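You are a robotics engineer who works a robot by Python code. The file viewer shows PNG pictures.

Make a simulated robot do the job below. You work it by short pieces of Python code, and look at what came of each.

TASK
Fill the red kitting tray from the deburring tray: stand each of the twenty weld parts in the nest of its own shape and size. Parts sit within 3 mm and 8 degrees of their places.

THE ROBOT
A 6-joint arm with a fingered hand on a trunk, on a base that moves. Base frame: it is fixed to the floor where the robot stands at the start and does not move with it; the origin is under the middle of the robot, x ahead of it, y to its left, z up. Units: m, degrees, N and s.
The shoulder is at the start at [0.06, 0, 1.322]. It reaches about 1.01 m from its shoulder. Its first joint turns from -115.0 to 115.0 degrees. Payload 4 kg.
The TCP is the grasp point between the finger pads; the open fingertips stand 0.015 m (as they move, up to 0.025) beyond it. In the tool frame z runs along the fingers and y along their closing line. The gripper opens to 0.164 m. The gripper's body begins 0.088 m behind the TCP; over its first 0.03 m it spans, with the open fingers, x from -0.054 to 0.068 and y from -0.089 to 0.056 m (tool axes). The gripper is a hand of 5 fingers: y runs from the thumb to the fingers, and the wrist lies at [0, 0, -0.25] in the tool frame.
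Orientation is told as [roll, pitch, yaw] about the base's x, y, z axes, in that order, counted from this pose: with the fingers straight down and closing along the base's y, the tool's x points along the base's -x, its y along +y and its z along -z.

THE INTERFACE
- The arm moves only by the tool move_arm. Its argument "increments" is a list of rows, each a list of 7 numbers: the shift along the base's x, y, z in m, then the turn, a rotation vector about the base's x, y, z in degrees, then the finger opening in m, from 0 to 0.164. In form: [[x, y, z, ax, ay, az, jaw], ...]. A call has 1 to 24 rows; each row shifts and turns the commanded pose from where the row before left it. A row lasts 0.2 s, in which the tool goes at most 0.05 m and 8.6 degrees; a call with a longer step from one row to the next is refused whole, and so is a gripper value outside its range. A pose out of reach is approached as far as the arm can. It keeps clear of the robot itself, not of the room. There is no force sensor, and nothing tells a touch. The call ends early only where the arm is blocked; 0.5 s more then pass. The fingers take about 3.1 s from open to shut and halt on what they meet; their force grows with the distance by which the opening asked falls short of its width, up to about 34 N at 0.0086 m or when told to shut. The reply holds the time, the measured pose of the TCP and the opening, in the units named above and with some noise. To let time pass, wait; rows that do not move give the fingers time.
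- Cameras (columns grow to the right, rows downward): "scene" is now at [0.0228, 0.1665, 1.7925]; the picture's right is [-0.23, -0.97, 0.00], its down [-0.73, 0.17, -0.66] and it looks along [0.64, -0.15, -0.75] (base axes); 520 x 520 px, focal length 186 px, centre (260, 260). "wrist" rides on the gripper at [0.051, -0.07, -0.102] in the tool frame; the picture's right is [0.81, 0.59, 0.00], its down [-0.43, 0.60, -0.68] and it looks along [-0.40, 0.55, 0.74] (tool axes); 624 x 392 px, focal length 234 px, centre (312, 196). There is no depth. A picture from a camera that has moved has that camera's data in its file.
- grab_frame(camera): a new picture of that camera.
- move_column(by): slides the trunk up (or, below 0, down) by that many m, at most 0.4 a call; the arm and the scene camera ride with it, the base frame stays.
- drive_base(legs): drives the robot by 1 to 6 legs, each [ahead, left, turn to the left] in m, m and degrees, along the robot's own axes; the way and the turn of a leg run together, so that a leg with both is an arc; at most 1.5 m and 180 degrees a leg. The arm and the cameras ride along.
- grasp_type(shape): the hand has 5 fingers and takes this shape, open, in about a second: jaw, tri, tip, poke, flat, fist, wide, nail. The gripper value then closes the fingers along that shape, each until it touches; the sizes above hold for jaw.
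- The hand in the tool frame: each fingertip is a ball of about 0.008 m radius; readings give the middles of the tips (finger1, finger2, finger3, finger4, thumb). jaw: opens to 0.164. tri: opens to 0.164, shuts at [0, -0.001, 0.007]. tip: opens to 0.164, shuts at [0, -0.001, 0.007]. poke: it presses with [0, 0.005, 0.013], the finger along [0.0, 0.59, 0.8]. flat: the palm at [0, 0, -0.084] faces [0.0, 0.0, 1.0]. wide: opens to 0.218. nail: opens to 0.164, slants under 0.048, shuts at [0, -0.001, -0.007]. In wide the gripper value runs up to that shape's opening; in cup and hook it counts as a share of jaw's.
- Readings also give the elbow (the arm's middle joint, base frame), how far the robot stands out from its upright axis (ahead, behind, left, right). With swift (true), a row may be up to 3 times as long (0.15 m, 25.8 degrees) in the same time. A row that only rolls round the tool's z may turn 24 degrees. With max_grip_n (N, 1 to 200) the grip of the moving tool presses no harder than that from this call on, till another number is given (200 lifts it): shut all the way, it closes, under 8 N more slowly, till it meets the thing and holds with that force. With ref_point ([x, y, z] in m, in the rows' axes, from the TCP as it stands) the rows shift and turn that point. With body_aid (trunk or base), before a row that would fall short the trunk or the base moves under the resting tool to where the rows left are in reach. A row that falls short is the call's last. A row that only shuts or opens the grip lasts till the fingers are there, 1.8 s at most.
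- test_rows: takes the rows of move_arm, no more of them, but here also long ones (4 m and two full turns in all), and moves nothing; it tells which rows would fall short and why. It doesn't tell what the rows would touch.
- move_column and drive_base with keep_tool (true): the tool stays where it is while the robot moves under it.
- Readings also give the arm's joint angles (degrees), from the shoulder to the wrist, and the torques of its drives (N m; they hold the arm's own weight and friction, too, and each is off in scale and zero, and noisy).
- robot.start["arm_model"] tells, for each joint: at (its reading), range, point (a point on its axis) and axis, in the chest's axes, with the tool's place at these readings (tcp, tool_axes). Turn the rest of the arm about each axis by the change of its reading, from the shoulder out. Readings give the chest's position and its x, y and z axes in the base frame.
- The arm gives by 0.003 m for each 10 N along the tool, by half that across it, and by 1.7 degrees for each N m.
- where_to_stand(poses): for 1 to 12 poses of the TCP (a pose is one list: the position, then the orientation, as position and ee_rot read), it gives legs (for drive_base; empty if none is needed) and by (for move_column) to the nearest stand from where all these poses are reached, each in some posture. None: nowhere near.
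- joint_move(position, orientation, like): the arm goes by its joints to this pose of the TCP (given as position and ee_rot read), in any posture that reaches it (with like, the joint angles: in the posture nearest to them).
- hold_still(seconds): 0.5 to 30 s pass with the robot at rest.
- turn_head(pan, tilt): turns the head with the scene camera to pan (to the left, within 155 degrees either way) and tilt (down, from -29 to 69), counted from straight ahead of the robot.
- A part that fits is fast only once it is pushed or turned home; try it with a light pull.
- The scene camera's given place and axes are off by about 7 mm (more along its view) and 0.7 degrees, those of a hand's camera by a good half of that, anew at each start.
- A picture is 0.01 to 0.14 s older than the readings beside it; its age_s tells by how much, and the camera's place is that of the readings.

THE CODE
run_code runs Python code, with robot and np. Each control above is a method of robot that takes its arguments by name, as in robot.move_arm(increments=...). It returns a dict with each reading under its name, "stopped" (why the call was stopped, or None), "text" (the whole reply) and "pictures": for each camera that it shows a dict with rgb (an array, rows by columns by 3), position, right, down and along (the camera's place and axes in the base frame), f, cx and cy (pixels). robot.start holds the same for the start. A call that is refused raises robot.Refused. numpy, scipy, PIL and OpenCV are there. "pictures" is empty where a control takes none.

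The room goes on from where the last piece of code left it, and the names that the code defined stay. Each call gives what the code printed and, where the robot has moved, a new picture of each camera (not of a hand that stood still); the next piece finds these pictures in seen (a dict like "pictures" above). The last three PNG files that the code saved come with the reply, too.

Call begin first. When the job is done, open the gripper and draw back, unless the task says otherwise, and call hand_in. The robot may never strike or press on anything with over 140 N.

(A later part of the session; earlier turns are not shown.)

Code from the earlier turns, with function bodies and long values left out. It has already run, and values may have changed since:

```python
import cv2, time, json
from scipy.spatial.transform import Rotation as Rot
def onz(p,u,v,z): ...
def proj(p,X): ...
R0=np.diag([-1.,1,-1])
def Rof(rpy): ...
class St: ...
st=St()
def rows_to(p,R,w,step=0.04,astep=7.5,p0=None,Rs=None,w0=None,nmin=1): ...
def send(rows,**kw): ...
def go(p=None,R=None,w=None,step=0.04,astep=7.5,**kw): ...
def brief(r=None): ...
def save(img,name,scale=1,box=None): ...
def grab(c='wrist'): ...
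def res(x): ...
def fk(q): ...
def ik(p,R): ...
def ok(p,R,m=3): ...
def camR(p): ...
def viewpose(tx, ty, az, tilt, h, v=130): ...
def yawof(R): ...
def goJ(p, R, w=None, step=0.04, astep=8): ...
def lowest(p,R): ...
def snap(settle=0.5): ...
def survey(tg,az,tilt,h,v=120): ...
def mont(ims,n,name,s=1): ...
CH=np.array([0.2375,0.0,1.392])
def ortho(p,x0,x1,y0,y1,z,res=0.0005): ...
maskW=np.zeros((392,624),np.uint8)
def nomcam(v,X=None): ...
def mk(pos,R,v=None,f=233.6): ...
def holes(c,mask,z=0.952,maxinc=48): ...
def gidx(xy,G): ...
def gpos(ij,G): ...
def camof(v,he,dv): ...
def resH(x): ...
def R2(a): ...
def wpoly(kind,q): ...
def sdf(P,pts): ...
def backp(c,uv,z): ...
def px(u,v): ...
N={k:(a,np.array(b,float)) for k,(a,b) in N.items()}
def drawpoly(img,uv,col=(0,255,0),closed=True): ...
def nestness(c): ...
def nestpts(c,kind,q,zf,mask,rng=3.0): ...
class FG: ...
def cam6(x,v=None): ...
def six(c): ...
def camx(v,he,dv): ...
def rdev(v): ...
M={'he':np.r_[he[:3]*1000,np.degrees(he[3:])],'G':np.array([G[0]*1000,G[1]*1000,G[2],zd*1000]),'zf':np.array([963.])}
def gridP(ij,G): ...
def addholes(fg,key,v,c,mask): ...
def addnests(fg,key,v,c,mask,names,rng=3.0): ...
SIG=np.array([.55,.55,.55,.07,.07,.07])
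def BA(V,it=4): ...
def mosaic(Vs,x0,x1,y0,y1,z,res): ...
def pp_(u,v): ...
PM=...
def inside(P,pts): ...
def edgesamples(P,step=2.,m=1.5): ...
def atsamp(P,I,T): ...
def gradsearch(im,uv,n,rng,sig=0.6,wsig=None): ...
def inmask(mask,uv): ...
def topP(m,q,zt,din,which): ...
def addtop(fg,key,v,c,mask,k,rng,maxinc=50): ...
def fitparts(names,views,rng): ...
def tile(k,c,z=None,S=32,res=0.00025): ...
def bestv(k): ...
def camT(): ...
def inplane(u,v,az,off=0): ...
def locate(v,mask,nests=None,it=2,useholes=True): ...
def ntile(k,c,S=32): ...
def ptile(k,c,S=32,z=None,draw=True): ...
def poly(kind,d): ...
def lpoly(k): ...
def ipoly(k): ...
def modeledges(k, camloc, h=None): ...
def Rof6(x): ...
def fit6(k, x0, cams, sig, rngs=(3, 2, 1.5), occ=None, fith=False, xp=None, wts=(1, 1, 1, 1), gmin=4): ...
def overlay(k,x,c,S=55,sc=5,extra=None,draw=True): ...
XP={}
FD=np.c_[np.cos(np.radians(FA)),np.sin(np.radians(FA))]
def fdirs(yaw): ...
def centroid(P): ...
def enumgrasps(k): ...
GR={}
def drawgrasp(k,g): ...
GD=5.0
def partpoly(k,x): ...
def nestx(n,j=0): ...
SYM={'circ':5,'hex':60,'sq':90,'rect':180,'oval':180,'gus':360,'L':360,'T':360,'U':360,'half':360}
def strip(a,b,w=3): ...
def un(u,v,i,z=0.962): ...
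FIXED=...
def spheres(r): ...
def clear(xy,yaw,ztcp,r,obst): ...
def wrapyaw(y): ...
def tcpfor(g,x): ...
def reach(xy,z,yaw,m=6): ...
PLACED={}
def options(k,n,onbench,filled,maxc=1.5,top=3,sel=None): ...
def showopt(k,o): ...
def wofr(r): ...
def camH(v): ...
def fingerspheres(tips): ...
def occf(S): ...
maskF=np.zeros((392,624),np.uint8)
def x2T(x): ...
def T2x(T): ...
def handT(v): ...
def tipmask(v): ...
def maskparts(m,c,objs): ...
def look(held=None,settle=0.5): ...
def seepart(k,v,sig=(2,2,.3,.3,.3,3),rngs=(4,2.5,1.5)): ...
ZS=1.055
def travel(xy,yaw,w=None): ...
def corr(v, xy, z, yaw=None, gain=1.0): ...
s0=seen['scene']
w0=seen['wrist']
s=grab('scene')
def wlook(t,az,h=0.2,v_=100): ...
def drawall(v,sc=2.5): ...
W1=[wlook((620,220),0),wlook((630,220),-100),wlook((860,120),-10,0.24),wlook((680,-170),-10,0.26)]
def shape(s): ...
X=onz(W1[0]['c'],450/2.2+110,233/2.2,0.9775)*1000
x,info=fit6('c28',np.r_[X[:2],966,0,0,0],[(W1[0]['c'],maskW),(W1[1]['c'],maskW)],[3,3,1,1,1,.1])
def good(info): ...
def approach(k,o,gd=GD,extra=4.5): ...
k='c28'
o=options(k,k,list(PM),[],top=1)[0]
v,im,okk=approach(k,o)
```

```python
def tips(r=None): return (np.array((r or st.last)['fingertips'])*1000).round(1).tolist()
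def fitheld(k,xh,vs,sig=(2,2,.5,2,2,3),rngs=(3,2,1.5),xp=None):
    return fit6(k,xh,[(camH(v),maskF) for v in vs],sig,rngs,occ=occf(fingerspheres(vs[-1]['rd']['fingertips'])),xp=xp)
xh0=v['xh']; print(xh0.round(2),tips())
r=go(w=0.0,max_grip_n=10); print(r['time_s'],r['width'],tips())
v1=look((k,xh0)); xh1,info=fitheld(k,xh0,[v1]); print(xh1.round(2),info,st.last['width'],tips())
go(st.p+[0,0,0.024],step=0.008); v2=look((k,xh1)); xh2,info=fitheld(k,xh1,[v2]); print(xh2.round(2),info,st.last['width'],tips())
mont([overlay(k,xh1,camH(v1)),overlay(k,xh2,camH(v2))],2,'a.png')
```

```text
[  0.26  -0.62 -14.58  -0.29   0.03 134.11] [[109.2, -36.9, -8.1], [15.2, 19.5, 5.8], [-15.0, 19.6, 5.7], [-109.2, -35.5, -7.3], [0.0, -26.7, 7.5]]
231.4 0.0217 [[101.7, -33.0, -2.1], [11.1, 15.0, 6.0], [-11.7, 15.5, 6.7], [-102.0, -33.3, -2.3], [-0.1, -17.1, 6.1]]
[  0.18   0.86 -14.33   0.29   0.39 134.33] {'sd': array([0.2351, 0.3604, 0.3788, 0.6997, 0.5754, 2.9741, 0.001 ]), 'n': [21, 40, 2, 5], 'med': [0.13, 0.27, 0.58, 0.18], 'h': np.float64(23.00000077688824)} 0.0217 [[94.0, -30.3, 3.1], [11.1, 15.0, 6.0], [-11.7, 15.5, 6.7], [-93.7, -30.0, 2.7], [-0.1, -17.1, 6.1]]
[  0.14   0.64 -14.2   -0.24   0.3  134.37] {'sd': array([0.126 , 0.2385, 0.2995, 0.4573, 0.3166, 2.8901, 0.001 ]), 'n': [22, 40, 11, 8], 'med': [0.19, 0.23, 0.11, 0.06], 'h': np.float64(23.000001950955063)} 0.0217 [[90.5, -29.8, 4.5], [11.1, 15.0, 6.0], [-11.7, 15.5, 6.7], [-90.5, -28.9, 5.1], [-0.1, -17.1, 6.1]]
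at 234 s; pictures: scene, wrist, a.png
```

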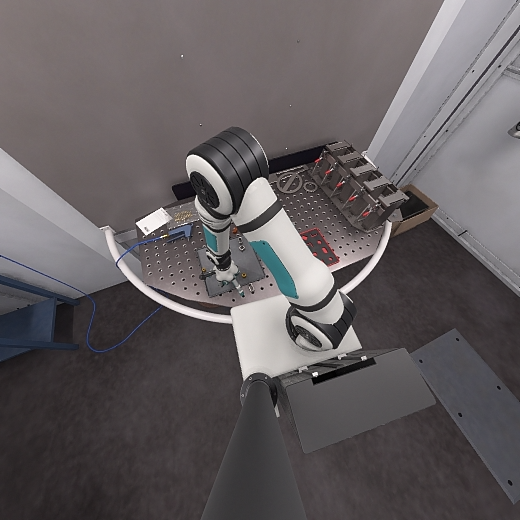

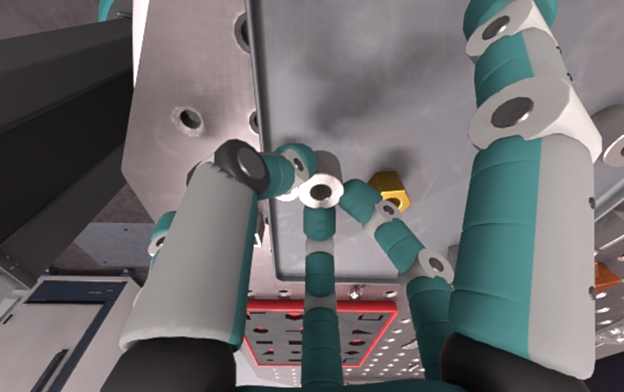

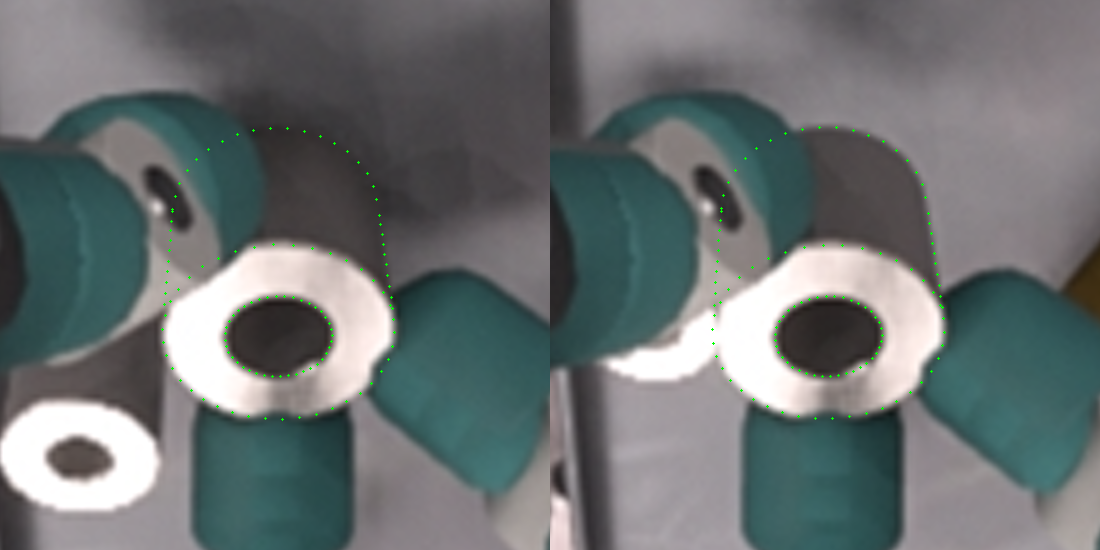

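```python
go(st.p-[0,0,0.0235],step=0.008)
r=go(w=0.034); r=robot.hold_still(seconds=1.5); print('open',r['width'],tips(r))
for w in (0.024,0.021,0.018,0.015):
    r=go(w=w); r=robot.hold_still(seconds=1.5); st.last=r; print(w,r['width'],tips(r))
v3=look((k,xh2)); xh3,info=fitheld(k,xh2,[v3]); print(xh3.round(2),info)
```

```text
open 0.034 [[112.8, -36.9, -10.7], [14.0, 20.7, 6.8], [-14.2, 19.8, 7.2], [-112.3, -37.7, -10.6], [0.2, -25.3, 6.1]]
0.024 0.0257 [[91.7, -29.7, 4.3], [11.1, 15.2, 4.6], [-11.2, 14.7, 6.2], [-91.6, -29.8, 2.9], [0.1, -18.2, 5.0]]
0.021 0.0253 [[88.7, -28.7, 4.6], [11.1, 14.6, 5.9], [-11.5, 14.8, 6.6], [-89.1, -29.9, 4.8], [0.1, -18.2, 5.0]]
0.018 0.0253 [[88.7, -28.7, 4.6], [11.1, 14.6, 5.9], [-11.5, 14.8, 6.6], [-89.1, -29.9, 4.8], [0.1, -18.2, 5.0]]
0.015 0.0253 [[88.7, -28.7, 4.6], [9.5, 15.4, 5.7], [-11.5, 14.8, 6.6], [-89.1, -29.9, 4.8], [0.1, -18.2, 5.0]]
[ -0.25  -0.55 -14.67  -1.31   0.84 133.9 ] {'sd': array([0.221 , 0.3448, 0.3762, 0.6818, 0.5677, 2.9446, 0.001 ]), 'n': [21, 40, 3, 8], 'med': [0.26, 0.25, 0.07, 0.16], 'h': np.float64(22.99999897876686)}
at 246 s; pictures: scene, wrist
```

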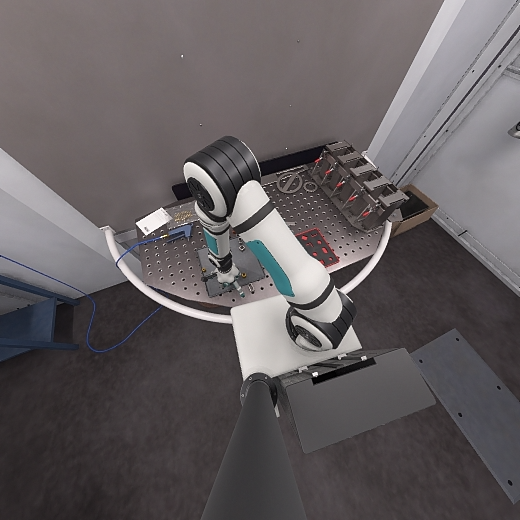

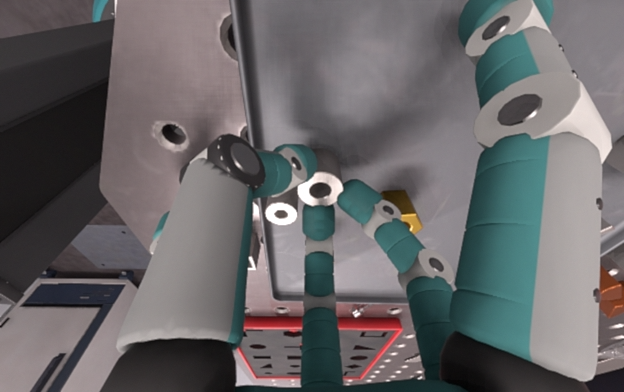

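```python
def spheres(r):
    S=[]
    for F in FD:
        for s in np.linspace(0,1,6): S.append([*(F*(r+13.2*s)),6.6-17.6*s,8.3+min(1,s*4)*1.0])
    for sg in (1,-1):
        S+=[[sg*112,-36,-10,9],[sg*106,-34.5,-6,9],[sg*101,-33,-2,9],[sg*95,-31,2,9],[sg*91,-29.5,4.5,9],[sg*87,-28,5.5,9],[sg*87,-28,-3,9.5]]
    return np.array(S)
CC={}
xy,yaw=tcpfor(o['g'],XP[k]); print('now',clear(xy,yaw,980,21,[(partpoly(j,XP[j]),XP[j][2]+12) for j in XP if j!=k]+FIXED))
t=time.time()
for j in PM:
    a=options(j,j,[j],list(N),top=1); b=options(j,j,list(PM),[],top=1)
    print('--',j)
    if a: showopt('full',a[0])
    if b: showopt('first',b[0])
print(time.time()-t)
```

```text
now [ 4.1015 20.3628]
-- U
-- triA
full   th 130 c [-8.  -2.5] r 18.0 cost 6.0 | yaw   81 clr [27.9 40.1] | j 0 yaw -223 clr [4.4 8. ]
first  th 175 c [-10.   -2.5] r 20.4 cost 6.7 | yaw -234 clr [5.6 6.9] | j 0 yaw -178 clr [50. 50.]
-- triB
full   th 145 c [-9.5 -2. ] r 17.7 cost 5.6 | yaw  -65 clr [50. 50.] | j 0 yaw -118 clr [10.9  6.4]
first  th 135 c [-8.5 -2.5] r 17.8 cost 5.4 | yaw  -75 clr [26.2  8.7] | j 0 yaw -128 clr [50. 50.]
-- c35
full   th 320 c [0. 0.] r 24.0 cost 0.4 | yaw  -45 clr [17.1 14. ] | j 3 yaw  -27 clr [8.  8.7]
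first  th 320 c [0. 0.] r 24.0 cost 0.4 | yaw  -45 clr [17.1  6.9] | j 0 yaw  -42 clr [50. 50.]
-- c28
full   th 270 c [0. 0.] r 21.0 cost 0.7 | yaw  -90 clr [12.3  6.2] | j 0 yaw  -85 clr [14.4  5.1]
first  th 225 c [0. 0.] r 21.0 cost 0.7 | yaw -135 clr [ 4.9 20. ] | j 0 yaw -130 clr [50. 50.]
-- c22
full   th 225 c [0. 0.] r 18.0 cost 1.9 | yaw -142 clr [ 6.5 42.6] | j 12 yaw  -85 clr [9.2 8.8]
first  th 225 c [0. 0.] r 18.0 cost 1.9 | yaw -142 clr [ 6.5 32.5] | j 0 yaw -145 clr [50. 50.]
-- c18a
full   th 185 c [0. 0.] r 16.0 cost 2.7 | yaw -179 clr [4.5 5.5] | j 0 yaw -172 clr [13.5  7. ]
first  th 185 c [0. 0.] r 16.0 cost 2.7 | yaw -179 clr [4.5 5.5] | j 0 yaw -172 clr [50. 50.]
-- c18b
full   th 270 c [0. 0.] r 16.0 cost 2.6 | yaw  -96 clr [50. 50.] | j 0 yaw  -82 clr [13.4 16.5]
first  th 270 c [0. 0.] r 16.0 cost 2.6 | yaw  -96 clr [45.7  7.9] | j 69 yaw  -97 clr [50. 50.]
-- hexL
full   th 210 c [-0.5  1. ] r 22.6 cost 2.5 | yaw -136 clr [50.  8.] | j 5 yaw -173 clr [14.  10.5]
first  th 270 c [-1.  0.] r 22.5 cost 2.5 | yaw  -76 clr [20.9 24.9] | j 0 yaw  -53 clr [50. 50.]
-- hexS
full   th 330 c [-0.5 -0.5] r 18.2 cost 3.8 | yaw  -14 clr [38.3 23.7] | j 0 yaw  -23 clr [10.9  8.1]
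first  th 150 c [0.5 0.5] r 18.2 cost 3.8 | yaw -194 clr [16.   9.4] | j 0 yaw -203 clr [50. 50.]
-- sqL
full   th 135 c [2. 2.] r 22.8 cost 3.2 | yaw -197 clr [18.7  3.7] | j 0 yaw -218 clr [5.  3.2]
first  th 135 c [2. 2.] r 22.8 cost 3.2 | yaw -197 clr [13.8  3.7] | j 0 yaw -218 clr [50. 50.]
-- sqS
-- rectL
-- rectS
full   th 270 c [1.5 0. ] r 24.7 cost 1.9 | yaw  -33 clr [23.2 19.7] | j 0 yaw  -83 clr [9.8 6.9]
first  th  85 c [-1.5 -0.5] r 24.7 cost 3.4 | yaw -218 clr [11.5  0.9] | j 1 yaw  -88 clr [50. 50.]
-- oval
full   th 270 c [-1.5  0. ] r 25.2 cost 2.5 | yaw  -92 clr [ 3.7 25.7] | j 0 yaw  -83 clr [5.6 5.6]
first  th  85 c [ 1.5 -1. ] r 25.2 cost 3.5 | yaw   83 clr [2.2 3.5] | j 1 yaw  -88 clr [50. 50.]
-- half
full   th 265 c [ 0.5 -0.5] r 17.6 cost 3.4 | yaw -223 clr [12.2  2.4] | j 0 yaw -178 clr [7.2 5. ]
first  th 260 c [ 0.5 -1.5] r 17.6 cost 4.1 | yaw -228 clr [11.6  6.3] | j 0 yaw -183 clr [50. 50.]
-- L1
-- L2
-- L3
full   th  85 c [-1.  -1.5] r 28.7 cost 7.8 | yaw -208 clr [34.7 13.4] | j 0 yaw    2 clr [14.4  4.8]
-- T
full   th  90 c [-2.5 -0.5] r 25.4 cost 5.9 | yaw    8 clr [41.7 47.9] | j 0 yaw  -83 clr [4.5 8. ]
first  th  80 c [-1.   4.5] r 24.5 cost 5.1 | yaw   -2 clr [20.5 10.3] | j 0 yaw  -93 clr [50. 50.]
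18.63499140739441
at 246 s; pictures: none, as the robot has not moved
```

```python
ZFo=M['zf'][0]
def locate(v,mask,nests=None,it=2,useholes=True,marks=None,mmask=None):
    dv=rdev(v); m=dv.copy(); nm=0
    for _ in range(it):
        fg=FG(); fg.v={k:M[k] for k in M if isinstance(k,str)}; fg.fix=set(fg.v); fg.v['d']=dv
        c=camx(v,M['he'],dv)
        nh=addholes(fg,'d',v,c,mask) if useholes else 0
        nn=addnests(fg,'d',v,c,mask,nests,2.5) if nests else 0
        nm=sum(addtop(fg,'d',v,c,mmask,k,2.5 if _==0 else 1.5,55)>0 for k in (marks or []))
        fg.add(['d'],lambda dv:(dv-m)/SIG); fg.solve(3,False); dv=fg.v['d']
    v['dv']=dv; v['c']=camx(v,M['he'],dv); v['n']=(nh,nn,nm); v['sd']=np.sqrt(np.diag(np.linalg.inv(fg.H)))
    v['Rt']=Rot.from_rotvec(dv[3:6],degrees=True).as_matrix()@v['R']; v['pt']=v['tcp']*1000+dv[:3]
    return dv
MARKS=[]
maskT=np.zeros((392,624),np.uint8)
cv2.fillPoly(maskT,[np.array([(0,0),(462,0),(458,45),(465,85),(462,125),(470,150),(458,240),(440,222),(415,195),(385,172),(350,172),(335,195),(300,200),(312,150),(295,118),(240,118),(205,118),(165,140),(150,205),(115,235),(100,330),(0,330)])],1)
cv2.fillPoly(maskT,[np.array([(246,190),(400,190),(420,300),(420,330),(246,330)])],1)
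def look(held=None,settle=0.5):
    v=snap(settle); dv=rdev(v); v['Rt']=Rot.from_rotvec(dv[3:6],degrees=True).as_matrix()@v['R']; v['pt']=v['tcp']*1000+dv[:3]
    c=camx(v,M['he'],dv); mm=tipmask(v)
    if held is not None: mm=maskparts(mm,c,[(held[0],T2x(handT(v)@x2T(held[1])))])
    m=maskparts(mm.copy(),c,[(k,XP[k]) for k in XP if held is None or k!=held[0]]); v['m']=m
    free=[n for n in N if n not in PLACED.values() and np.hypot(*(M['n'+n][:2]-c['position'][:2]*1000))<170]
    locate(v,m,free,marks=[k for k in MARKS if np.hypot(*(XP[k][:2]-c['position'][:2]*1000))<170],mmask=mm); return v
def handfor(xh,xt):
    T=x2T(xt)@np.linalg.inv(x2T(xh)); return T[:3,3],T[:3,:3]@R0
def perr(k,v,xh,xn):
    T=handT(v)@x2T(xh); x=T2x(T); b=T@[0,0,-12,1]; e=b[:2]-xn[:2]; ya=(x[5]-xn[5]+180)%360-180
    if PM[k]['kind']=='circ': ya=0.
    return x,e,b[2]-ZFo,ya
def steer(k,v,xh,xn,hb,tilt=True,rot=True):
    # move so that the part's foot is hb above the foam, over the nest
    x,e,h,ya=perr(k,v,xh,xn); T=handT(v)@x2T(xh); b=(T@[0,0,-12,1])[:3]
    rv=np.r_[-x[3:5]*(1 if tilt else 0),-ya]*(1 if rot else 0); dR=Rot.from_rotvec(rv,degrees=True).as_matrix()
    nb=v['pt']+dR@(b-v['pt']); d=np.r_[xn[:2],ZFo+hb]-nb
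    return st.p+d/1000,dR@st.R
def nestline(n): P=wpoly(N[n][0],M['n'+n]); return np.c_[P,np.full(len(P),ZFo)]/1000
def rep(tag,k,v,xh,xn,info=None):
    x,e,h,ya=perr(k,v,xh,xn); print(tag,v['n'],'foot err',e.round(2),'h %.2f yaw %.2f'%(h,ya),'tilt',x[3:5].round(1),'| xh',xh.round(2),'' if info is None else (info['n'],info['med']),'dv-rd',(v['dv']-rdev(v))[:3].round(1)); return x,e,h,ya
def carry(k,n,j,xh):
    xn=nestx(n,j); xt=xn.copy(); xt[2]=ZFo+12+22
    if PM[k]['kind']=='circ': xt[5]=j+xh[5]      # for round parts j is the hand's yaw
    p,R=handfor(xh,xt); vs=[]
    travel(p[:2],yawof(R)); vs.append(snap()); goJ(p/1000,R,step=0.02); v=look((k,xh)); vs.append(v)
    xh,info=fitheld(k,xh,vs,sig=(1,1,.4,1.5,1.5,2)); rep('over',k,v,xh,xn,info)
    if not goodh(info): print('HELD FIT BAD'); return v,xh,xn,vs,False
    go(*steer(k,v,xh,xn,8),step=0.015); v=look((k,xh)); vs.append(v)
    xh,info=fitheld(k,xh,vs,sig=(1,1,.3,1.5,1.5,2),rngs=(2,1.5)); rep('h8',k,v,xh,xn,info)
    return v,xh,xn,vs,goodh(info)
def goodh(info): return info['n'][0]+info['n'][1]>=12 and info['med'][0] is not None and info['med'][0]<0.5
def align(k,v,xh,xn,hb=1.8,tol=0.3,nmax=7):
    for i in range(nmax):
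        x,e,h,ya=perr(k,v,xh,xn); big=abs(ya)>0.5 or np.hypot(*x[3:5])>0.6
        go(*steer(k,v,xh,xn,hb,rot=big)); v=look((k,xh)); x,e,h,ya=rep('align',k,v,xh,xn)
        if np.hypot(*e)<tol+0.03*i and abs(ya)<0.6 and h<hb+1: break
    return v
r=go(w=0.034); v=look(); xh0,x,info=seepart(k,v,rngs=(3,1.5)); print(xh0.round(2))
r=go(w=0.0,max_grip_n=10); robot.hold_still(seconds=1.0); go(st.p+[0,0,0.024],step=0.008); v2=look((k,xh0)); xh,info=fitheld(k,xh0,[v2]); print(xh.round(2),info['n'],info['med'],st.last['width'])
v,xh,xn,vs,okk=carry(k,'c28',-110,xh)
ims=[overlay(k,perr(k,v,xh,xn)[0],v['c'],extra=[nestline('c28')])]
if okk: v=align(k,v,xh,xn); ims.append(overlay(k,perr(k,v,xh,xn)[0],v['c'],extra=[nestline('c28')])); ims.append(overlay(k,perr(k,v,xh,xn)[0],v['c'],draw=False))
mont(ims,3,'a.png')
```

```text
[  0.06   0.06 -15.88  -0.24   0.03 133.92]
[ -0.17   0.17 -15.59  -0.63   0.61 134.13] [18, 40, 12, 9] [0.27, 0.27, 0.05, 0.09] 0.0225
over (0, 5, 0) foot err [ 3.49 -2.08] h 19.66 yaw 0.00 tilt [-0.1 -0. ] | xh [ -0.15   0.22 -15.63  -0.44   0.41 134.11] ([38, 80, 20, 19], [0.32, 0.3, 0.24, 0.34]) dv-rd [-0.4  0.5  0. ]
h8 (0, 4, 0) foot err [-0.44  0.71] h 8.05 yaw 0.00 tilt [-0.1  0.1] | xh [ -0.14   0.15 -15.62  -0.52   0.41 134.01] ([57, 120, 32, 30], [0.26, 0.29, 0.26, 0.27]) dv-rd [ 0.6  0.6 -0.4]
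align (0, 4, 0) foot err [-0.81 -0.31] h 1.97 yaw 0.00 tilt [-0.1  0.1] | xh [ -0.14   0.15 -15.62  -0.52   0.41 134.01]  dv-rd [ 0.5  0.2 -0.7]
align (0, 4, 0) foot err [-0.06  0.16] h 1.59 yaw 0.00 tilt [-0.1  0.1] | xh [ -0.14   0.15 -15.62  -0.52   0.41 134.01]  dv-rd [ 0.5 -0.2 -0.7]
at 262 s; pictures: scene, wrist, a.png
```

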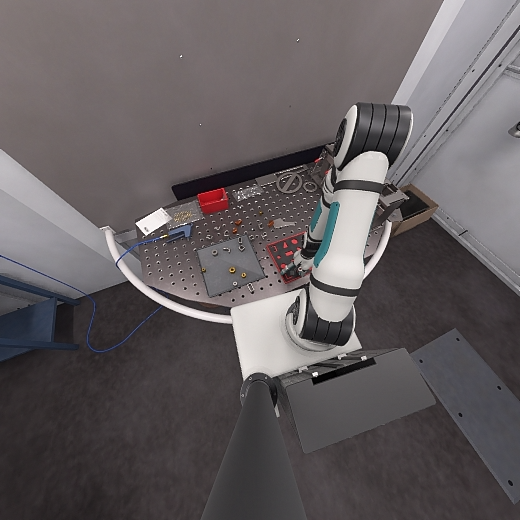

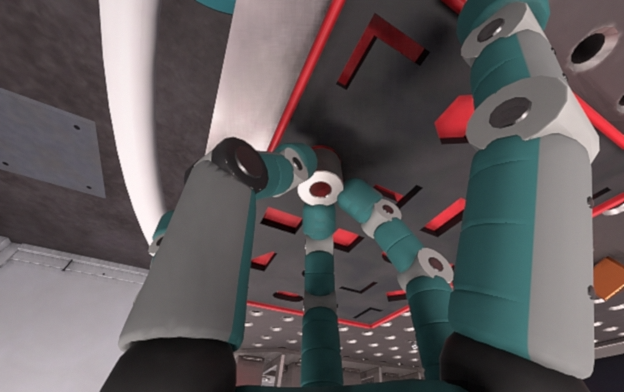

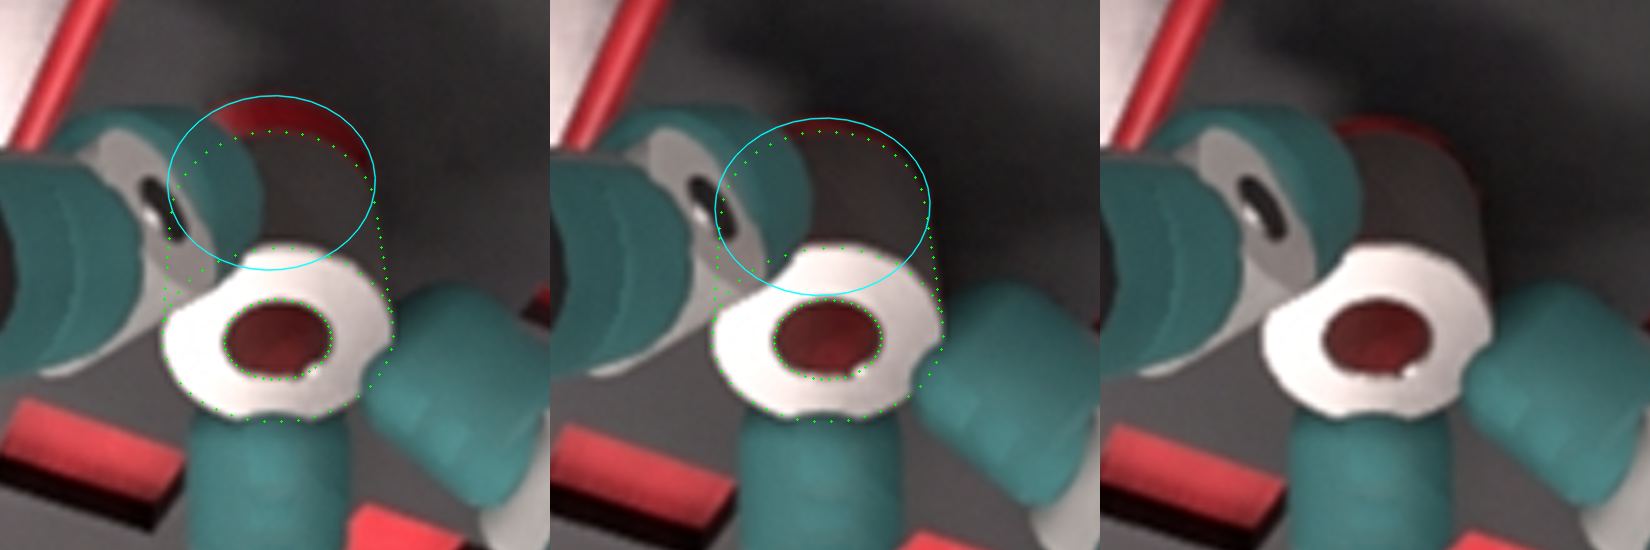

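```python
def slip(k,v,xh):
    x2,info=fitheld(k,xh,[v],sig=(1.5,1.5,1.5,2,2,2),rngs=(3,1.5))
    c=camH(v); top=lambda x:proj(c,(x2T(x)@[0,0,11.5,1])[:3]/1000)
    return x2,top(x2)-top(xh),info
def stepdown(k,v,xh,xn,hb):
    go(*steer(k,v,xh,xn,hb,rot=False)); v=look((k,xh)); x,e,h,ya=rep('in',k,v,xh,xn); x2,s,info=slip(k,v,xh); print('   slip px',s.round(2),(x2-xh).round(2),'tips z',[t[2] for t in tips()],'tq',st.last['joint torques'][1:6:2]); return v,h,s
print(st.last['joint torques'])
v,h,s=stepdown(k,v,xh,xn,-2.5); ims=[overlay(k,perr(k,v,xh,xn)[0],v['c'],extra=[nestline('c28')])]
if h<-1.2 and np.hypot(*s)<0.8:
    v,h,s=stepdown(k,v,xh,xn,-5.5); ims.append(overlay(k,perr(k,v,xh,xn)[0],v['c'],extra=[nestline('c28')]))
mont(ims,2,'a.png')
```

```text
[0.18, -16.17, -1.05, -1.48, -0.07, -0.17, 0.09]
in (0, 4, 0) foot err [ 0.75 -0.22] h -2.85 yaw 0.00 tilt [-0.1  0.1] | xh [ -0.14   0.15 -15.62  -0.52   0.41 134.01]  dv-rd [-0.2  1.2 -0.4]
   slip px [-0.07 -0.3 ] [-0.06 -0.03 -0.01  0.85 -0.13  0.27] tips z [5.8, 5.9, 5.9, 5.0, 6.0] tq [-16.61, -1.4, -0.17]
in (0, 4, 0) foot err [-0.93  0.57] h -6.11 yaw 0.00 tilt [-0.  -0.1] | xh [ -0.14   0.15 -15.62  -0.52   0.41 134.01]  dv-rd [-0.6  0.  -0.7]
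   slip px [ 0.04 -0.2 ] [-0.18 -0.18  0.49  1.44 -0.75  0.01] tips z [5.8, 5.3, 5.9, 5.0, 6.0] tq [-15.51, 0.65, 0.43]
at 264 s; pictures: scene, wrist, a.png
```

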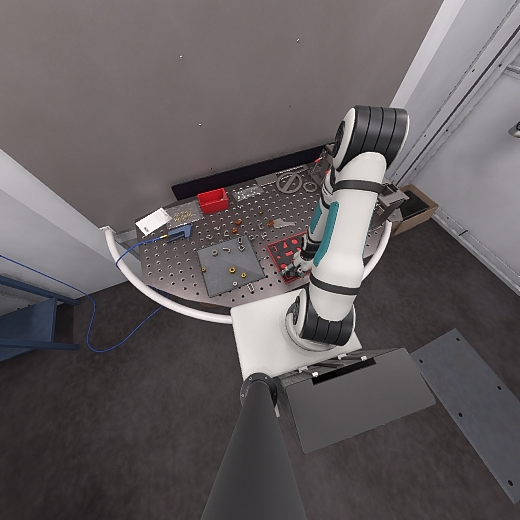

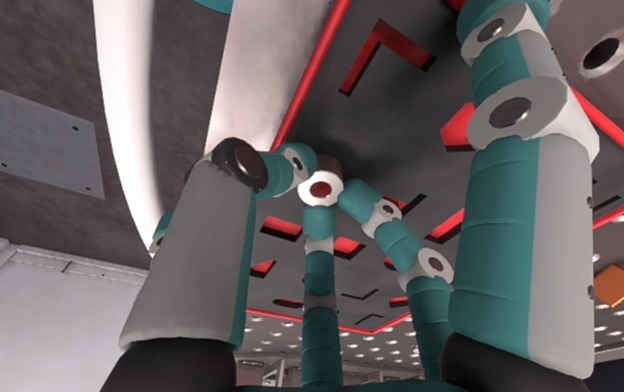

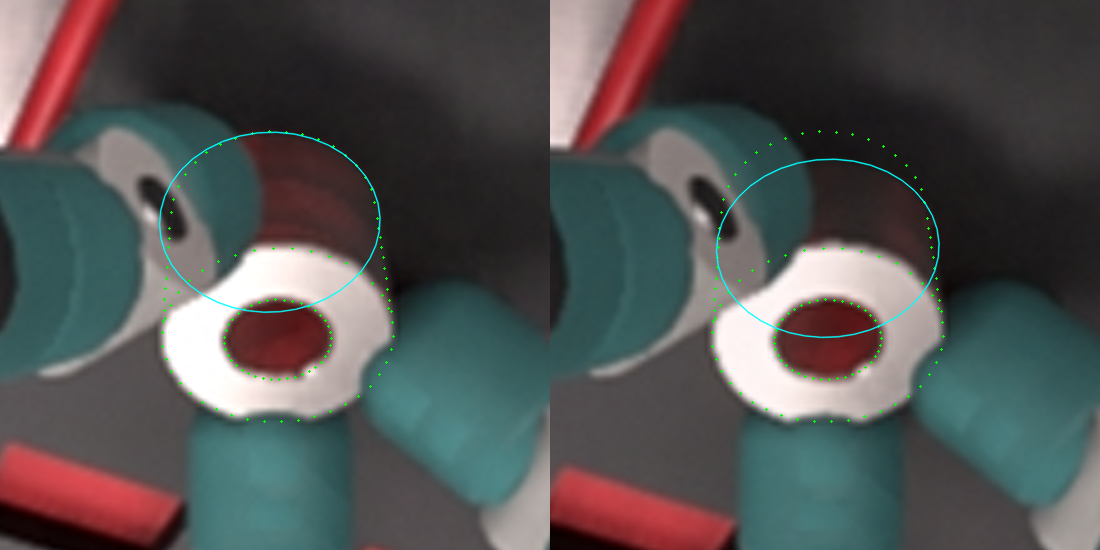

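```python
def release(k,n,g,xn,extra=3.0):
    go(w=wofr(g['r']+extra)); robot.hold_still(seconds=0.8)
    PLACED[k]=n; XP[k]=xn.copy(); XP[k][2]=965.7
    v0=look(); go(st.p+[0,0,0.022],step=0.011); v1=look(); go(st.p+[0,0,0.03],step=0.03); v2=look()
    return [v0,v1,v2]
def seated(k,vs,rngs=(4,2.5,1.5)):
    x,info=fit6(k,XP[k],[(v['c'],tipmask(v)) for v in vs],[1,1,3,2,2,2],rngs,wts=(1,1,0,.5)); d=x-nestx(PLACED[k]); sym=SYM[PM[k]['kind']]; d[5]=(d[5]+sym/2)%sym-sym/2
    print('SEATED?',k,'offset',d[:2].round(2),'top',round(x[2]+11.5,2),'tilt',x[3:5].round(1),'yaw',d[5].round(1),info['n'],info['med'],'sd z',info['sd'][2].round(2)); return x,info
vs=release(k,'c28',o['g'],xn); x,info=seated(k,vs)
mont([overlay(k,x,v['c'],extra=[nestline('c28')]) for v in vs],3,'a.png')
```

```text
code26:40: RuntimeWarning: invalid value encountered in divide
  r=fn(x)/np.concatenate([o[4] for o in obs]); C=np.concatenate([o[5] for o in obs])
SEATED? c28 offset [-0.44 -0.08] top 977.29 tilt [0.  0.4] yaw 0.0 [79, 116, 8, 32] [0.14, 0.14, nan, 0.32] sd z 0.44
at 270 s; pictures: scene, wrist, a.png
```

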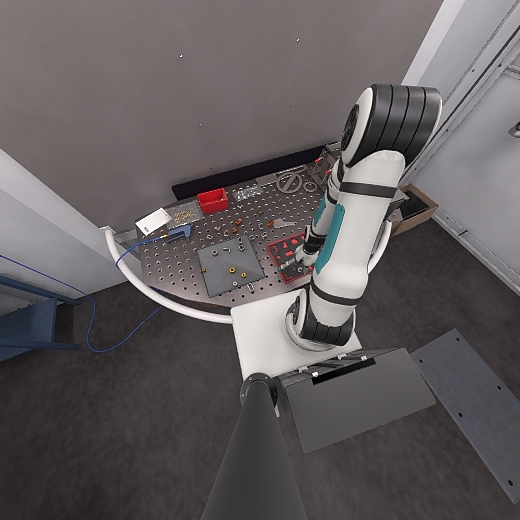

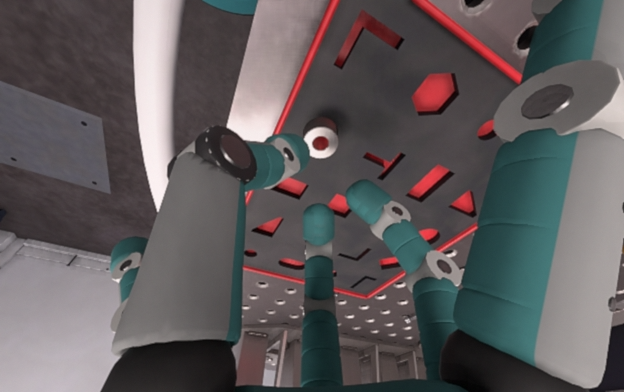

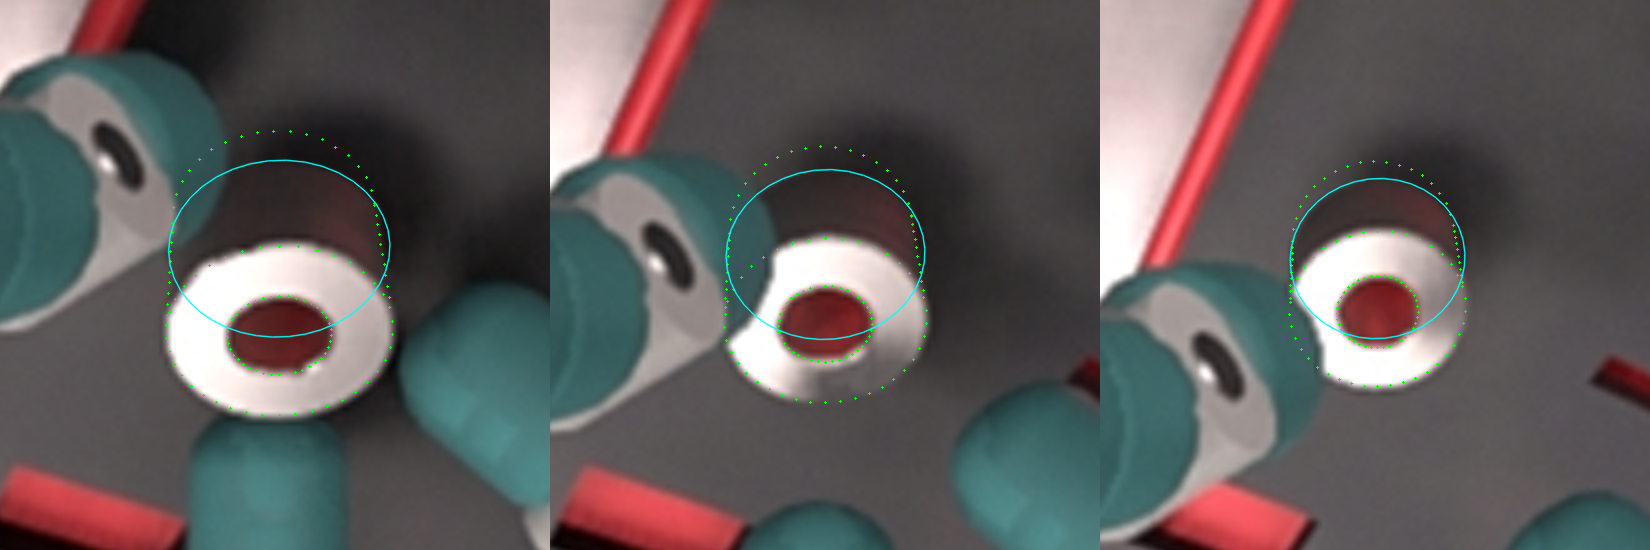

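```python
def mark(k,x):
    XP[k]=x.copy(); M['p'+k][:3]=[x[0],x[1],x[5]]; M['z'+k][0]=x[2]+11.5
    if k not in MARKS: MARKS.append(k)
mark('c28',x)
GRP=[['sqL','sqS'],['L1','L2'],['triA','triB'],['c18a','c18b']]
def compat(k): return next((g for g in GRP if k in g),[k])
def clearvec(xy,yaw,ztcp,r,obst):
    return np.array([clear(xy,yaw,ztcp,r,[o]) for o in obst])
NN=list(N); KK=list(PM)
def prep(k,maxc=2.0,sel=None):
    circ=PM[k]['kind']=='circ'; ob1=[(partpoly(j,XP[j]),XP[j][2]+12+(3 if abs(XP[j][3])>5 else 0)) for j in KK]; ob2=[(partpoly(j,nestx(j)),978.) for j in NN]
    gs=[g for g in GR[k] if g['cost']<GR[k][0]['cost']+maxc and (not circ or g['th']%10==0) and (sel is None or sel(g))]; picks=[];places=[]; cache={}
    for gi,g in enumerate(gs):
        xy,yaw=tcpfor(g,XP[k])
        for gd in (5.,3.5):
            z=XP[k][2]+12-gd+6.6
            if not reach(xy,z,yaw): continue
            cf=clearvec(xy,yaw,z,g['r']+4,FIXED); cf[:4]+=[1.5,3.5]; cf[6:]+=[1.5,3.5]
            if cf.min()<0.5: continue
            c=clearvec(xy,yaw,z,g['r']+4,ob1).min(1); c[KK.index(k)]=cf.min()+2
            picks.append((gi,gd,yaw,c))
        if not any(p[0]==gi for p in picks): continue
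        for n in compat(k):
            for j in (range(0,72,2) if circ else range(360//SYM[N[n][0]])):
                xy2,yaw2=tcpfor(g,nestx(n,j))
                if not reach(xy2,985,yaw2): continue
                key=(n,round(yaw2),tuple(np.round(xy2)),round(g['r']))
                if key not in cache: c=clearvec(xy2,yaw2,980-5+6.6,g['r']+2.5,ob2).min(1); c[NN.index(n)]=50; cache[key]=c
                places.append((gi,n,j,yaw2,cache[key]))
    if not picks or not places: return None
    return dict(gs=gs,picks=picks,places=places,pc=np.array([p[3] for p in picks]),pg=np.array([p[0] for p in picks]),p0=np.array([gs[p[0]]['cost']+(0.7 if p[1]<5 else 0)+abs(p[2]+90)/500 for p in picks]),
        qc=np.array([p[4] for p in places]),qg=np.array([p[0] for p in places]),qn=np.array([NN.index(p[1]) for p in places]),q0=np.array([abs(p[3]+90)/500 for p in places]))
pen=lambda c:0.25*np.maximum(0,7-c)+1.0*np.maximum(0,3.5-c)+5*np.maximum(0,1-c)
def best(k,n,bench,filled,detail=False):
    P=PP[k]; bm=np.array([j in bench or j==k or j in PLACED for j in KK]); fm=np.array([j in filled for j in NN])
    c1=P['pc'][:,bm].min(1); s1=P['p0']+pen(c1); c2=P['qc'][:,fm].min(1); s2=np.where(P['qn']==NN.index(n),P['q0']+pen(c2),99)
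    a=np.full(len(P['gs']),99.);np.minimum.at(a,P['pg'],s1); b=np.full(len(P['gs']),99.);np.minimum.at(b,P['qg'],s2); gi=(a+b).argmin()
    if not detail: return (a+b)[gi]
    i=np.where(P['pg']==gi,s1,999).argmin(); j=np.where(P['qg']==gi,s2,999).argmin()
    return dict(g=P['gs'][gi],gd=P['picks'][i][1],yaw=P['picks'][i][2],c1=c1[i],n=n,j=P['places'][j][2],yaw2=P['places'][j][3],c2=c2[j],score=(a+b)[gi])
t=time.time(); PP={}
for k in KK:
    if k in PLACED: continue
    PP[k]=prep(k); print(k,None if PP[k] is None else (len(PP[k]['picks']),len(PP[k]['places'])),end='; ')
print(time.time()-t)
```

```text
U (6, 2); triA (28, 27); triB (40, 39); c35 (66, 1089); c22 (66, 1122); c18a (66, 2211); c18b (66, 2211); hexL (88, 249); hexS (88, 242); sqL (52, 188); sqS (26, 174); rectL (4, 7); rectS (12, 12); oval (24, 24); half (14, 7); L1 (4, 2); L2 None; L3 (14, 6); T (18, 9); 21.0520076751709
at 270 s; pictures: none, as the robot has not moved
```

```python
import random
def total(order,asg,memo):
    filled=frozenset(PLACED.values()); s=0
    for i,k in enumerate(order):
        key=(k,asg[k],frozenset(order[i+1:]),filled)
        if key not in memo: memo[key]=best(k,asg[k],key[2],filled)
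        s+=memo[key]; filled=filled|{asg[k]}
    return s
def anneal(order,asg,T=25):
    memo={};cur=total(order,asg,memo);bst=(cur,order[:],dict(asg)); t0=time.time()
    while time.time()-t0<T and len(order)>1:
        temp=0.6*(1-(time.time()-t0)/T)+0.01; o2=order[:];a2=dict(asg)
        if random.random()<0.12:
            g=random.choice(GRP)
            if all(j in o2 for j in g): a2[g[0]],a2[g[1]]=a2[g[1]],a2[g[0]]
        else: o2.insert(random.randrange(len(o2)),o2.pop(random.randrange(len(o2))))
        s=total(o2,a2,memo)
        if s<cur or random.random()<np.exp((cur-s)/temp): order,asg,cur=o2,a2,s
        if cur<bst[0]: bst=(cur,order[:],dict(asg))
    return bst
def showplan(order,asg):
    filled=set(PLACED.values())
    for i,k in enumerate(order):
        o=best(k,asg[k],order[i+1:],filled,True); filled.add(asg[k]); print('gd',o['gd'],'->%-6s'%o['n'],end=' '); showopt(k,o)
order=[k for k in PP if PP[k] is not None]; s,order,asg=anneal(order,{k:k for k in order},40); print(s); showplan(order,asg)
```

```text
174.97506802183102
gd 5.0 ->c22    c22    th   0 c [0. 0.] r 18.0 cost 1.9 | yaw   -7 clr 12.5 | j 56 yaw  -90 clr 19.1
gd 5.0 ->c18a   c18b   th 270 c [0. 0.] r 16.0 cost 2.6 | yaw  -96 clr 7.9 | j 0 yaw  -87 clr 50.0
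gd 5.0 ->c35    c35    th 270 c [0. 0.] r 24.0 cost 0.3 | yaw  -95 clr 7.9 | j 0 yaw  -92 clr 27.6
gd 5.0 ->U      U      th   0 c [0. 2.] r 27.6 cost 2.5 | yaw  -89 clr 5.2 | j 0 yaw -263 clr 14.3
gd 3.5 ->sqS    sqS    th 315 c [-2. -2.] r 22.8 cost 3.2 | yaw  -38 clr 3.3 | j 3 yaw  -83 clr 14.5
gd 5.0 ->hexL   hexL   th 270 c [-1.  0.] r 22.5 cost 2.5 | yaw  -76 clr 21.7 | j 0 yaw  -53 clr 10.0
gd 5.0 ->hexS   hexS   th 270 c [-1.  0.] r 18.3 cost 3.7 | yaw  -74 clr 8.1 | j 0 yaw  -83 clr 19.1
gd 5.0 ->L3     L3     th 175 c [-13.5  -1.5] r 18.9 cost 8.6 | yaw -118 clr 19.0 | j 0 yaw -268 clr 12.1
gd 5.0 ->sqL    sqL    th 315 c [-2. -2.] r 22.8 cost 3.2 | yaw  -17 clr 6.2 | j 3 yaw -128 clr 8.5
gd 5.0 ->oval   oval   th 270 c [-1.5  0. ] r 25.2 cost 2.5 | yaw  -92 clr 7.4 | j 0 yaw  -83 clr 16.8
gd 5.0 ->L1     L1     th 135 c [-10.5 -10.5] r 12.5 cost 6.6 | yaw   40 clr 8.3 | j 0 yaw -128 clr -10.9
gd 3.5 ->rectL  rectL  th 185 c [12.  -1.5] r 19.5 cost 5.7 | yaw -164 clr 4.6 | j 0 yaw  -78 clr 15.5
gd 5.0 ->c18b   c18a   th 310 c [0. 0.] r 16.0 cost 2.7 | yaw  -54 clr 7.0 | j 62 yaw  -92 clr 10.6
gd 5.0 ->triA   triA   th 335 c [-12.5  -0.5] r 20.7 cost 6.2 | yaw  -74 clr 10.8 | j 0 yaw  -18 clr 12.6
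gd 5.0 ->T      T      th  80 c [-1.   4.5] r 24.5 cost 5.1 | yaw   -2 clr 14.5 | j 0 yaw  -93 clr 3.8
gd 5.0 ->half   half   th 270 c [0.5 0. ] r 17.6 cost 3.1 | yaw -218 clr 4.4 | j 0 yaw -173 clr 7.1
gd 5.0 ->triB   triB   th 145 c [-9.5 -2. ] r 17.7 cost 5.6 | yaw  -65 clr 50.0 | j 0 yaw -118 clr 7.2
gd 5.0 ->rectS  rectS  th 270 c [1.5 0. ] r 24.7 cost 1.9 | yaw  -33 clr 25.2 | j 0 yaw  -83 clr 6.9
at 270 s; pictures: none, as the robot has not moved
```

```python
for P in [(562,-68,982,52),(562,-68,1055,52),(560,125,975,-164),(582,-139,982,-110),(590,-201,982,-83)]:
    print(P,ik(np.array(P[:3])/1000,Rof([0,0,P[3]])).round(1))
for kk in ('L1','L2'):
  for g in GR[kk][:8]:
    xy,yaw=tcpfor(g,XP[kk]); print(kk,g['th'],g['c'],round(g['cost'],1),round(yaw),reach(xy,976,yaw),clearvec(xy,yaw,976,g['r']+4,FIXED).min(1).round(1))
```

```text
(562, -68, 982, 52) [ 14.4  40.    0.  143.1 180.    3.1  23.6]
(562, -68, 1055, 52) [  14.4   23.8    0.   148.     0.     8.2 -156.4]
(560, 125, 975, -164) [-25.4  41.7   0.  139.9 180.    1.6 -80.6]
(582, -139, 982, -110) [ 26.   40.8   0.  136.6   0.    2.6  -6. ]
(590, -201, 982, -83) [ 34.4  42.1   0.  130.6   0.    7.3 -41.4]
L1 135.0 [-10.5 -10.5] 6.6 40 True [22.   5.3 50.  50.  50.  50.  50.  50. ]
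L1 210.0 [0.  1.5] 7.5 -245 False [50.   3.7 50.  50.  50.  50.  50.  50. ]
L1 60.0 [1.5 0. ] 7.5 -35 True [50.   9.1 50.  50.  50.  50.  49.3 50. ]
L1 65.0 [0.5 1.5] 8.8 -30 True [50.  12.5 50.  50.  50.  50.  50.  50. ]
L1 205.0 [1.5 0.5] 8.8 -250 False [50.   3.7 50.  50.  50.  50.  50.  50. ]
L1 90.0 [-13.5   0.5] 9.6 -5 True [50.  24.1 50.  50.  50.  48.7 50.  50. ]
L1 180.0 [  0.5 -13.5] 9.6 85 True [29.4  2.6 50.  50.  50.  50.  10.8 50. ]
L1 350.0 [ 12.5 -12. ] 9.6 -105 True [ 8.2  2.  50.  50.  50.  50.  50.  50. ]
L2 135.0 [-10.5 -10.5] 6.6 -259 False [50.  50.  50.  50.  16.9 50.  50.  50. ]
L2 210.0 [0.  1.5] 7.5 -184 True [ 50.    8.   50.   50.   50.  -18.4  50.   50. ]
L2 60.0 [1.5 0. ] 7.5 26 True [ 50.   14.6  50.   50.   50.  -20.8  50.   50. ]
L2 65.0 [0.5 1.5] 8.8 31 True [ 50.   19.1  50.   50.   50.  -19.1  50.   50. ]
L2 205.0 [1.5 0.5] 8.8 -189 True [ 50.   10.7  50.   50.   50.  -20.9  50.   50. ]
L2 90.0 [-13.5   0.5] 9.6 56 True [50.  42.7 50.  50.  33.8 14.3 50.  50. ]
L2 180.0 [  0.5 -13.5] 9.6 -214 True [50.  28.  50.  50.  50.  -7.9 50.  50. ]
L2 350.0 [ 12.5 -12. ] 9.6 -44 True [50.  10.3 50.  50.  50.  42.7 50.  50. ]
at 270 s; pictures: none, as the robot has not moved
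```

```python
CH1=CH.copy(); CH2=CH-[0.05,0,0]; LATE=['L1','rectL']; EARLY=['c18b','triA','L2','rectS']
GRP=[['sqL','sqS'],['triA','triB'],['c18a','c18b']]
CH=CH2
for k in LATE: PP[k]=prep(k)
CH=CH1
g0=dict(GR['L2'][0]); _reach=reach; reach=lambda xy,z,yaw,m=6:_reach(xy,z,yaw,m) or abs(yaw+258.5)<2
PP['L2']=prep('L2'); reach=_reach
_total=total
def total(order,asg,memo):
    late=[order.index(k) for k in LATE if k in order]; bad=sum(order.index(k)>min(late) for k in EARLY if k in order) if late else 0
    return _total(order,asg,memo)+20*bad
order=[k for k in order if k not in LATE]+['L2']+LATE; s,order,asg=anneal(order,{k:k for k in order},50); print(s); showplan(order,asg)
```

```text
81.95779704521581
gd 5.0 ->c22    c22    th   0 c [0. 0.] r 18.0 cost 1.9 | yaw   -7 clr 12.5 | j 56 yaw  -90 clr 19.1
gd 5.0 ->hexL   hexL   th 270 c [-1.  0.] r 22.5 cost 2.5 | yaw  -76 clr 21.7 | j 0 yaw  -53 clr 29.5
gd 5.0 ->U      U      th   0 c [0. 2.] r 27.6 cost 2.5 | yaw  -89 clr 5.2 | j 0 yaw -263 clr 50.0
gd 5.0 ->c18a   c18a   th 310 c [0. 0.] r 16.0 cost 2.7 | yaw  -54 clr 7.0 | j 64 yaw  -87 clr 9.7
gd 5.0 ->T      T      th 100 c [-1.  -4.5] r 24.5 cost 5.1 | yaw   18 clr 13.6 | j 0 yaw  -73 clr 4.5
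gd 5.0 ->hexS   hexS   th 270 c [-1.  0.] r 18.3 cost 3.7 | yaw  -74 clr 8.1 | j 0 yaw  -83 clr 19.1
gd 5.0 ->triB   triB   th 140 c [-9.  -2.5] r 17.6 cost 5.4 | yaw  -70 clr 25.9 | j 0 yaw -123 clr 11.3
gd 3.5 ->sqL    sqS    th 315 c [-2. -2.] r 22.8 cost 3.2 | yaw  -38 clr 3.3 | j 3 yaw -128 clr 8.5
gd 5.0 ->half   half   th 270 c [0.5 0. ] r 17.6 cost 3.1 | yaw -218 clr 4.4 | j 0 yaw -173 clr 10.7
gd 5.0 ->sqS    sqL    th 135 c [2. 2.] r 22.8 cost 3.2 | yaw -197 clr 9.2 | j 1 yaw  -83 clr 9.1
gd 5.0 ->L2     L2     th 135 c [-10.5 -10.5] r 12.5 cost 6.6 | yaw -259 clr 6.4 | j 0 yaw -128 clr 7.5
gd 5.0 ->c35    c35    th 270 c [0. 0.] r 24.0 cost 0.3 | yaw  -95 clr 7.9 | j 8 yaw  -52 clr 10.0
gd 5.0 ->L3     L3     th 175 c [-13.5  -1.5] r 18.9 cost 8.6 | yaw -118 clr 27.4 | j 0 yaw -268 clr 12.1
gd 5.0 ->oval   oval   th 270 c [-1.5  0. ] r 25.2 cost 2.5 | yaw  -92 clr 7.4 | j 0 yaw  -83 clr 8.2
gd 5.0 ->triA   triA   th 130 c [-8.  -2.5] r 18.0 cost 6.0 | yaw   81 clr 26.4 | j 0 yaw -223 clr 8.0
gd 5.0 ->c18b   c18b   th 270 c [0. 0.] r 16.0 cost 2.6 | yaw  -96 clr 50.0 | j 70 yaw  -92 clr 10.6
gd 5.0 ->rectS  rectS  th 270 c [1.5 0. ] r 24.7 cost 1.9 | yaw  -33 clr 25.2 | j 0 yaw  -83 clr 6.9
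gd 5.0 ->L1     L1     th 135 c [-10.5 -10.5] r 12.5 cost 6.6 | yaw   40 clr 8.3 | j 0 yaw   52 clr 29.0
gd 5.0 ->rectL  rectL  th 270 c [1. 0.] r 28.8 cost 4.9 | yaw  -79 clr 4.1 | j 1 yaw -173 clr 8.2
at 270 s; pictures: none, as the robot has not moved
```

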